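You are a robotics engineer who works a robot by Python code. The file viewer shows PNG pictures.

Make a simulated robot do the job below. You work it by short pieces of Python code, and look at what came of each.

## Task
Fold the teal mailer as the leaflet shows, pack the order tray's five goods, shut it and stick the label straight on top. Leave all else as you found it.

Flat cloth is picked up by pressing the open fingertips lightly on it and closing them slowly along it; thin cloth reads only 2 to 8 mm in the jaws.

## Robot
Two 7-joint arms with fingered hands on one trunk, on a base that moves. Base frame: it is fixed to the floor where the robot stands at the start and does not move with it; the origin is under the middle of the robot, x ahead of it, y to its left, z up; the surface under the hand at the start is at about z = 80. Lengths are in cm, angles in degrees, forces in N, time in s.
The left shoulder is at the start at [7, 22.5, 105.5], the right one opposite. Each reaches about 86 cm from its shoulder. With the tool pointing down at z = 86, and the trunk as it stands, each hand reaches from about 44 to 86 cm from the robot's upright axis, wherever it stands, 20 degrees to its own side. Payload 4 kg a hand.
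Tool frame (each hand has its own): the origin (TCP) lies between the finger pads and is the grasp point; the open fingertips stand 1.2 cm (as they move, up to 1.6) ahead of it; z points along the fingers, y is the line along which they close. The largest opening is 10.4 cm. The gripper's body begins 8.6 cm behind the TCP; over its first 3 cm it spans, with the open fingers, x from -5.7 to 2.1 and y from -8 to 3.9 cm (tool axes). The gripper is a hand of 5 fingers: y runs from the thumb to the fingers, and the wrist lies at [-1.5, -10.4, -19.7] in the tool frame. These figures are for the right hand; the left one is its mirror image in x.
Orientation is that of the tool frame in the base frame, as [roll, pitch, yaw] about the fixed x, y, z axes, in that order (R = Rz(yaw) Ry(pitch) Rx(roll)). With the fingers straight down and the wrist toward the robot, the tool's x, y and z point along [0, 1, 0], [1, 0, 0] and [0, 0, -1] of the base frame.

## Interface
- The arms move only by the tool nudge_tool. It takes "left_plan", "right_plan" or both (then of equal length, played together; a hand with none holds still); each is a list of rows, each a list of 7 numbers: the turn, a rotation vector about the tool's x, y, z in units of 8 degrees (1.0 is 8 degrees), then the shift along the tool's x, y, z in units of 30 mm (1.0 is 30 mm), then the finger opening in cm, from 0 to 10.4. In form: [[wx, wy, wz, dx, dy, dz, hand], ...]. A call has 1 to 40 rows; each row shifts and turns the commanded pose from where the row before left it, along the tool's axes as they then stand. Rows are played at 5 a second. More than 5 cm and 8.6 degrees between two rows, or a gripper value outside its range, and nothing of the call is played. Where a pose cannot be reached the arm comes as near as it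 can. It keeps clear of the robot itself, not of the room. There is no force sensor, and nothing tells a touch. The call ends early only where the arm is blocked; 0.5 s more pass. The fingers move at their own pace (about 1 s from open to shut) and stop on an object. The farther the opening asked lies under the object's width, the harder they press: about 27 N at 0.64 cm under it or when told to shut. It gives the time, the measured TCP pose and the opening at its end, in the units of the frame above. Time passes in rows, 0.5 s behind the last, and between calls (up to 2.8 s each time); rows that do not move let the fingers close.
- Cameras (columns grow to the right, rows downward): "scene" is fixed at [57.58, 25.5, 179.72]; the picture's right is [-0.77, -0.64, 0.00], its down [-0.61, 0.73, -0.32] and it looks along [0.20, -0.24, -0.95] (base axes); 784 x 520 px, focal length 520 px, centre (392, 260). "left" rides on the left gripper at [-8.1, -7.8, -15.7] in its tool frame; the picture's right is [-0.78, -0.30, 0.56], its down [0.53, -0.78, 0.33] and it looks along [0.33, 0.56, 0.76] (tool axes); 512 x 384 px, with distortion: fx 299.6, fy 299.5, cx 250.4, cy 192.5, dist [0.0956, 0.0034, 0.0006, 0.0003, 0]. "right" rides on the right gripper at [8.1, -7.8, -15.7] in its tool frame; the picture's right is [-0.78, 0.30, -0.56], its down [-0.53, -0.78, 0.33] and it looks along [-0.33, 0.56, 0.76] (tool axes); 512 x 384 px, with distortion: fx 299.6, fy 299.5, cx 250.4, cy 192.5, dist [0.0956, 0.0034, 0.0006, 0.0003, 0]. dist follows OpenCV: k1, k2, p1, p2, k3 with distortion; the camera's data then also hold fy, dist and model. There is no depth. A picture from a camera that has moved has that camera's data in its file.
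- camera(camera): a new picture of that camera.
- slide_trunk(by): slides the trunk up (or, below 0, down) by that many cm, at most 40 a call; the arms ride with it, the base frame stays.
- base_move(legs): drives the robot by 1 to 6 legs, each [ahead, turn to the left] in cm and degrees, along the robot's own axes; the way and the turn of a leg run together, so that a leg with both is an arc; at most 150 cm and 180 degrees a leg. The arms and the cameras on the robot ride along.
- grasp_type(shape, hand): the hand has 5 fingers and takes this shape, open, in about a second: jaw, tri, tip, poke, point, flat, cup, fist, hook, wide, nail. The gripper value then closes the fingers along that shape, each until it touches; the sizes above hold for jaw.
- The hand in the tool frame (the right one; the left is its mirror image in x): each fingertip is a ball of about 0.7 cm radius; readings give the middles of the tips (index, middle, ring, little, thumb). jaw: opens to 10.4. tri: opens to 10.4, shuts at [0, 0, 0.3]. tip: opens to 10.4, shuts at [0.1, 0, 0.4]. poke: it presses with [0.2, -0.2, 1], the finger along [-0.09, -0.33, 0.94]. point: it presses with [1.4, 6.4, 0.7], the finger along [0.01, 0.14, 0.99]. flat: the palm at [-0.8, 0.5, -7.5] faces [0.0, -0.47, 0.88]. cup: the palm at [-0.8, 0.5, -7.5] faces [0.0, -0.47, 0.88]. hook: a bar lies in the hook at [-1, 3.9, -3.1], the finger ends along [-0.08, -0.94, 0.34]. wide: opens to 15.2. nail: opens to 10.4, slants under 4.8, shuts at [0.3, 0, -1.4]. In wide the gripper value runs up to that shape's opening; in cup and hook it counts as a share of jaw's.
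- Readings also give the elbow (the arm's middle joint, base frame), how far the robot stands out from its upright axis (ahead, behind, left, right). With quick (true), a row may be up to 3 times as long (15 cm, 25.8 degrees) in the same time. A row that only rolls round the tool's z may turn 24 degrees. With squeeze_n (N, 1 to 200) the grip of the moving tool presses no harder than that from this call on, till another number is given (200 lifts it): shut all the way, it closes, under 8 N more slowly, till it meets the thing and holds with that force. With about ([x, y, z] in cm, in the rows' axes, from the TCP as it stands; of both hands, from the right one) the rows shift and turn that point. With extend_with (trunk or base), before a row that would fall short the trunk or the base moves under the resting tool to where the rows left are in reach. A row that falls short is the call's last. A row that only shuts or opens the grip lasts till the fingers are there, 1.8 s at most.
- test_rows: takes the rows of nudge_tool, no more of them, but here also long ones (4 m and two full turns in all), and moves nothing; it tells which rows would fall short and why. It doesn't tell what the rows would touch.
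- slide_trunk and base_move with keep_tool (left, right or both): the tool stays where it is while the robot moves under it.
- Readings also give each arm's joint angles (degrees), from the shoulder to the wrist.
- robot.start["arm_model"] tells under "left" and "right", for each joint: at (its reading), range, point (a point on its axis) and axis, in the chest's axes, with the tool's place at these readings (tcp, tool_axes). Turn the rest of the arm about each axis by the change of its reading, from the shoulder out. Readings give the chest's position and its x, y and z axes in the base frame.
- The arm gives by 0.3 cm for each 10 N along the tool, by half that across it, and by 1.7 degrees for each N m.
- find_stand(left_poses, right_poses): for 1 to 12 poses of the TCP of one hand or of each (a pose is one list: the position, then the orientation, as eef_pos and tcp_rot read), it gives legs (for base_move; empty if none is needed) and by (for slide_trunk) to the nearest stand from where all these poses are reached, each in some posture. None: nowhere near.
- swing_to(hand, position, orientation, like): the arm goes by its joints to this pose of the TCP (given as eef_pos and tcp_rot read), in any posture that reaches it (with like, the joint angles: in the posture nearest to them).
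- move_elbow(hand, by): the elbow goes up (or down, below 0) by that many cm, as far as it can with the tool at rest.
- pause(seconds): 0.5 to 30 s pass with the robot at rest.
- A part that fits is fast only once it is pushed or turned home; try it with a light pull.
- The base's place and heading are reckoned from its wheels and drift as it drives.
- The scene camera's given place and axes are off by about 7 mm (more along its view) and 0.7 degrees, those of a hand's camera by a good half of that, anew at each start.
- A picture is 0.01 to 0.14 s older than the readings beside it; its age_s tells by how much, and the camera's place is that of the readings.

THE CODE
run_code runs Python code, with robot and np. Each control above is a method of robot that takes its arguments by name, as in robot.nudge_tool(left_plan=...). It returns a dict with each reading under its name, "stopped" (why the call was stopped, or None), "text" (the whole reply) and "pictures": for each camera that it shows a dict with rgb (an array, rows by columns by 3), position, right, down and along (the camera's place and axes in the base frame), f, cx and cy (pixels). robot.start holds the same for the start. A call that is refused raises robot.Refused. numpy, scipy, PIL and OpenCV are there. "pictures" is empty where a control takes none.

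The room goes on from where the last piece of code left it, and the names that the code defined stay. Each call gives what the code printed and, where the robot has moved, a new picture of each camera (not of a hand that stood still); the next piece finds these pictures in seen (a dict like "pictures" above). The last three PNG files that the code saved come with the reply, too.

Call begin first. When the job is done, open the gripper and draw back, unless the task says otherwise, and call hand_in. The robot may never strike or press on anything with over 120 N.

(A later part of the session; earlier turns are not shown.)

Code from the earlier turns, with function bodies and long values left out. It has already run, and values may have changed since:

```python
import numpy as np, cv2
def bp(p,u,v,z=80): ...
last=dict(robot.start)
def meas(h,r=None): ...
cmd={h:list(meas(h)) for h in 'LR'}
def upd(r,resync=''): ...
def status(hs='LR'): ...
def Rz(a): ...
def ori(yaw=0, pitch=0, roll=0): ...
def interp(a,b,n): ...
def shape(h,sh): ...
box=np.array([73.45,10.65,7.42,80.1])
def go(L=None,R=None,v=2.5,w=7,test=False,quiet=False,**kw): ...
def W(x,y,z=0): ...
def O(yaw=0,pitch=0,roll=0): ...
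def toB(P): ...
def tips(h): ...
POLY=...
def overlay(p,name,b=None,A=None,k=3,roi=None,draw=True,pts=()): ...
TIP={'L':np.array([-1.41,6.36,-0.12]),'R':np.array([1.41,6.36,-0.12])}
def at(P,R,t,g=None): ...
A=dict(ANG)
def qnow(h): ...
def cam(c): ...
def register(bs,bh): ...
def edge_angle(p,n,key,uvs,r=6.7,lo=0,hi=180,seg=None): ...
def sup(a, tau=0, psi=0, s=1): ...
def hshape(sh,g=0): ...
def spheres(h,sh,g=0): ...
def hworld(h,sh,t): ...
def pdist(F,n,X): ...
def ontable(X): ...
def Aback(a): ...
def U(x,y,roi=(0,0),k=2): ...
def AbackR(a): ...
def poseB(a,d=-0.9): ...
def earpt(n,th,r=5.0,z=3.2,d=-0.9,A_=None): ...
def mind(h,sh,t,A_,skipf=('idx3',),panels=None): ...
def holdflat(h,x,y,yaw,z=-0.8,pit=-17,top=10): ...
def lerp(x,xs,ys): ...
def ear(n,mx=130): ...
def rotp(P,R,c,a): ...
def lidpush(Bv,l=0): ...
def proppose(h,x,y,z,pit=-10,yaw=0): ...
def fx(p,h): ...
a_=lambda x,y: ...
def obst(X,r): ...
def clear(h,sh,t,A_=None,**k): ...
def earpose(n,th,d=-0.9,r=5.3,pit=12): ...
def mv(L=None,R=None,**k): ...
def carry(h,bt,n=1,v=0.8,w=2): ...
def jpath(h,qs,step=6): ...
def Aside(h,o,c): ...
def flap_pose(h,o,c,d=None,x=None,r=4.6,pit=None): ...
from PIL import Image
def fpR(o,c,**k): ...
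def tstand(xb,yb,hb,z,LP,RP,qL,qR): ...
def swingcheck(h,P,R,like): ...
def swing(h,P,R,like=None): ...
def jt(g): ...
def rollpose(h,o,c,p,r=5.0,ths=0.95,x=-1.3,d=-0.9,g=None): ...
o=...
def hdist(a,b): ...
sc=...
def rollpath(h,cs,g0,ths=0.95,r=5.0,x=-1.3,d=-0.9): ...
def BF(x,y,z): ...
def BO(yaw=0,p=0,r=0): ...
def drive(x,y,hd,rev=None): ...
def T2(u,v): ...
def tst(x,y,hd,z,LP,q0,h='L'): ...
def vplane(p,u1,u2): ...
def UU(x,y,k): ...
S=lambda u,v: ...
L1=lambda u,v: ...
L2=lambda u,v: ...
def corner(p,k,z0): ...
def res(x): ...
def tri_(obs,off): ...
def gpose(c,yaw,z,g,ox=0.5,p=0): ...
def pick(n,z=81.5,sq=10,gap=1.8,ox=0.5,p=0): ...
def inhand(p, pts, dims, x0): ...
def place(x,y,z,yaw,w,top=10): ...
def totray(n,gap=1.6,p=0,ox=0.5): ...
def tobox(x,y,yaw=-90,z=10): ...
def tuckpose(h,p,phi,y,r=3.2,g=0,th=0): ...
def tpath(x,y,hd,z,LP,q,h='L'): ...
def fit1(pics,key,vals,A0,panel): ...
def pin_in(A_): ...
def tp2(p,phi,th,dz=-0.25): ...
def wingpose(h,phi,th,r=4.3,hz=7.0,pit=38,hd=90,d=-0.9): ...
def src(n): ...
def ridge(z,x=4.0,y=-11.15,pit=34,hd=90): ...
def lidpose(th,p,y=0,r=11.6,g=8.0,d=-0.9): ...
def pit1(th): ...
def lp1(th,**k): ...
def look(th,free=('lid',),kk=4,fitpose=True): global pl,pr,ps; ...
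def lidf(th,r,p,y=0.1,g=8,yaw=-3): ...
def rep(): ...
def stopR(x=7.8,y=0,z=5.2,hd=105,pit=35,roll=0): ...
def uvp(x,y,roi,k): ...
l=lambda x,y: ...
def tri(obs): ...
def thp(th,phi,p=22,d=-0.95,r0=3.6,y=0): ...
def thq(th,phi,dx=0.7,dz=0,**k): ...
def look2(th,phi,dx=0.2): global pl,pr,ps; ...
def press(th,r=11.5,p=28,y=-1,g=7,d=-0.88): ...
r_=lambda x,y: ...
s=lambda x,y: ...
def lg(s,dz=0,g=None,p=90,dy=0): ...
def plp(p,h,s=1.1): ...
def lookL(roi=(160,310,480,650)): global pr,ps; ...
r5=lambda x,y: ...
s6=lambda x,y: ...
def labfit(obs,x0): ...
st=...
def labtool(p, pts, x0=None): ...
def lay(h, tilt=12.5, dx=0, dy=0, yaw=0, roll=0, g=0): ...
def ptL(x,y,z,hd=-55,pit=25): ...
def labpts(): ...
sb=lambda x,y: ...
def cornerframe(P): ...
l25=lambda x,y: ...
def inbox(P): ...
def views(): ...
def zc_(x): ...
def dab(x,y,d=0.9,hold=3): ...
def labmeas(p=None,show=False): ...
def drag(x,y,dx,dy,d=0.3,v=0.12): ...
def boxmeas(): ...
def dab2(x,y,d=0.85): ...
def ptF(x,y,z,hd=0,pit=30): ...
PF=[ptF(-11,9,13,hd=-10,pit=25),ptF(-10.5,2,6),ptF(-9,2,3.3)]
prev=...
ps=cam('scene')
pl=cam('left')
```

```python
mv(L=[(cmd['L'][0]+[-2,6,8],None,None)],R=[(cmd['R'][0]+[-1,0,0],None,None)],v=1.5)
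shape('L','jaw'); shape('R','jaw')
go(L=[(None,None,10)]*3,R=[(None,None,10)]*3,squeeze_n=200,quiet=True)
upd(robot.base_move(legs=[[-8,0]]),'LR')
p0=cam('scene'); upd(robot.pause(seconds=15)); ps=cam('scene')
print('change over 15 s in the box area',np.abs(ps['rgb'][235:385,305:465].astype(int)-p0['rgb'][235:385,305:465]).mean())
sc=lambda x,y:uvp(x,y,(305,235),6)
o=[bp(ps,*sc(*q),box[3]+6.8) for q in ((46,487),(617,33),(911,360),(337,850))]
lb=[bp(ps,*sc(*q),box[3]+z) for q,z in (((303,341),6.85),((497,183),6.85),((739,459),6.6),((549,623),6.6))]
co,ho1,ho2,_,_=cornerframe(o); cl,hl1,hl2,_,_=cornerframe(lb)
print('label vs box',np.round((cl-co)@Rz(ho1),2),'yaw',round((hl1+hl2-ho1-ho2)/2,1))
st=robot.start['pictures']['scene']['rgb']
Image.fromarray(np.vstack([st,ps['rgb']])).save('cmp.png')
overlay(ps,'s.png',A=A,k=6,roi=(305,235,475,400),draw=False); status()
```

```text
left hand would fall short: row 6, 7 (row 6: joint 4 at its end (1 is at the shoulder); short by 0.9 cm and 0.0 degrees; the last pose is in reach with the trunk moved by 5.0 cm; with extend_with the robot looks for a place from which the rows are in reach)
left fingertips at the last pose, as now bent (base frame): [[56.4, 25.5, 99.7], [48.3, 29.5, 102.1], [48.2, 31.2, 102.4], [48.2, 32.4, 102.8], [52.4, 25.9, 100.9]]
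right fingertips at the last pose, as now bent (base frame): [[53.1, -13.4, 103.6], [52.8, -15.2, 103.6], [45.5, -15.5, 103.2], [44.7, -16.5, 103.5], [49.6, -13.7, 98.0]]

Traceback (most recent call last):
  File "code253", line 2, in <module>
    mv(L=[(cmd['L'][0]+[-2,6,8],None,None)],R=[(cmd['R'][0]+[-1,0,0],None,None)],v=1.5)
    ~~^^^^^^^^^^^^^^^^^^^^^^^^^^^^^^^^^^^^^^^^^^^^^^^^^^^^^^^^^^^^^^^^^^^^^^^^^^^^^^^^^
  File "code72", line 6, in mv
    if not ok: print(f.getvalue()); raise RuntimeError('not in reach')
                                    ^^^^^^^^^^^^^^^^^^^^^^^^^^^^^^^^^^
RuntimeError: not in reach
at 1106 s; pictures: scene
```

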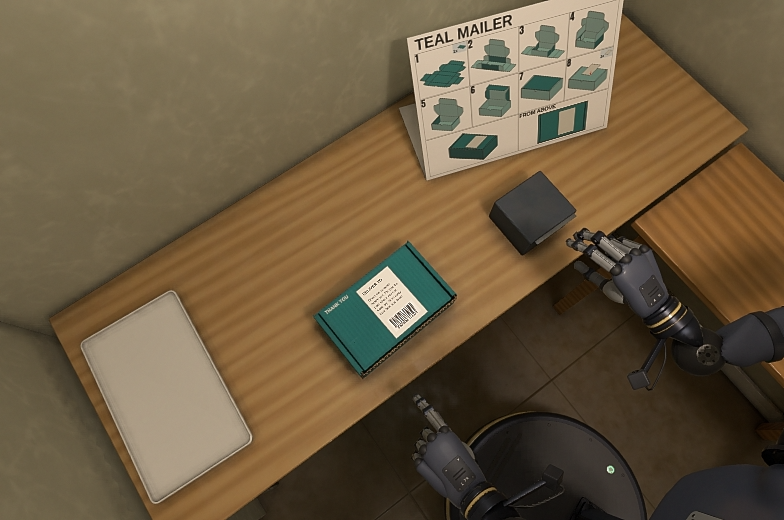

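```python
upd(robot.base_move(legs=[[-10,0]]),'LR')
shape('L','jaw'); shape('R','jaw')
go(L=[(None,None,10)]*3,R=[(None,None,10)]*3,squeeze_n=200,quiet=True)
p0=cam('scene'); upd(robot.pause(seconds=15)); ps=cam('scene')
print('change over 15 s in the box area',np.abs(ps['rgb'][235:385,305:465].astype(int)-p0['rgb'][235:385,305:465]).mean())
sc=lambda x,y:uvp(x,y,(305,235),6)
o=[bp(ps,*sc(*q),box[3]+6.8) for q in ((46,487),(617,33),(911,360),(337,850))]
lb=[bp(ps,*sc(*q),box[3]+z) for q,z in (((303,341),6.85),((497,183),6.85),((739,459),6.6),((549,623),6.6))]
co,ho1,ho2,_,_=cornerframe(o); cl,hl1,hl2,_,_=cornerframe(lb)
print('label vs box',np.round((cl-co)@Rz(ho1),2),'yaw',round((hl1+hl2-ho1-ho2)/2,1))
st=robot.start['pictures']['scene']['rgb']
Image.fromarray(np.vstack([st,ps['rgb']])).save('cmp.png')
overlay(ps,'s.png',A=A,k=6,roi=(305,235,475,400),draw=False); status()
```

```text
change over 15 s in the box area 0.7937083333333333
label vs box [-0.17 -1.43 -0.08] yaw 0.6
s.png roi (305, 235, 475, 400) k 6
L pos [43.26 21.22 89.  ] rpy [155.3   0.1  78.7] open 9.39 err [-0.13  0.    0.06] 0.2 q [-4, 20, -46, 130, -26, -62, 39] elb [6.0, 48.0, 93.0]
R pos [ 41.98 -14.66 100.99] rpy [120.2   0.   80.2] open 9.7 err [-0.45  0.08  0.24] 0.2 q [-50, 57, -8, 142, -79, -63, 109] elb [0.0, -35.0, 111.0]
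at 1131 s; pictures: scene, right, left, cmp.png, s.png
```

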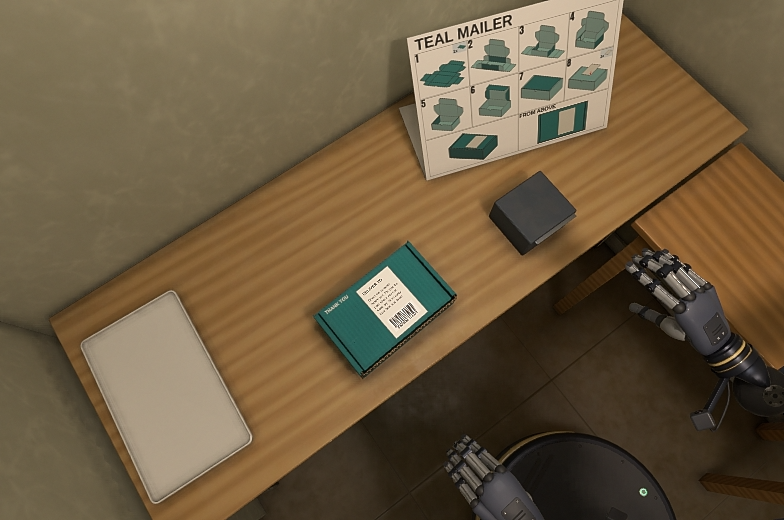

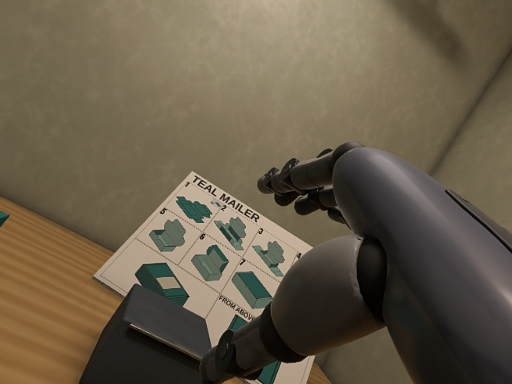

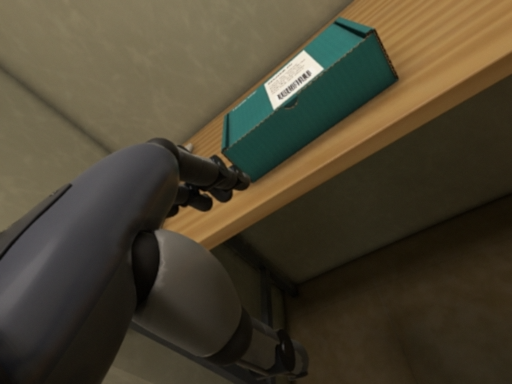

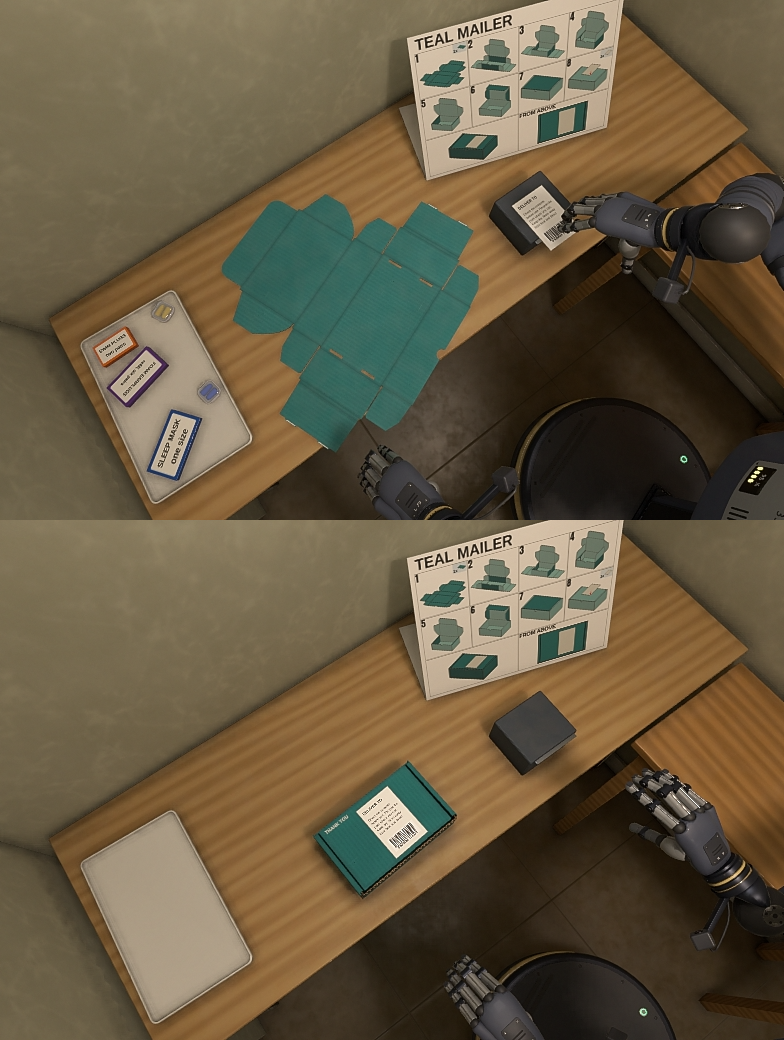

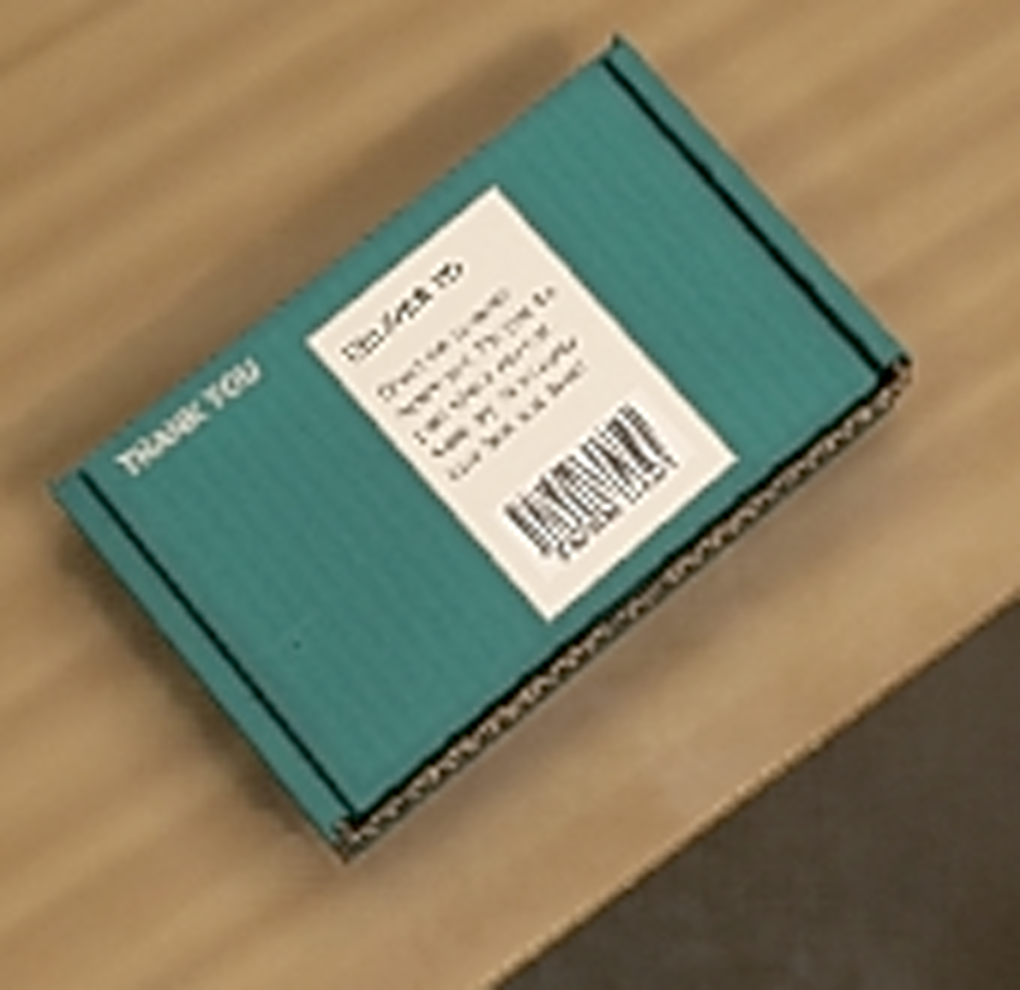

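Request:
hand_in()

```text
Handed in.
```

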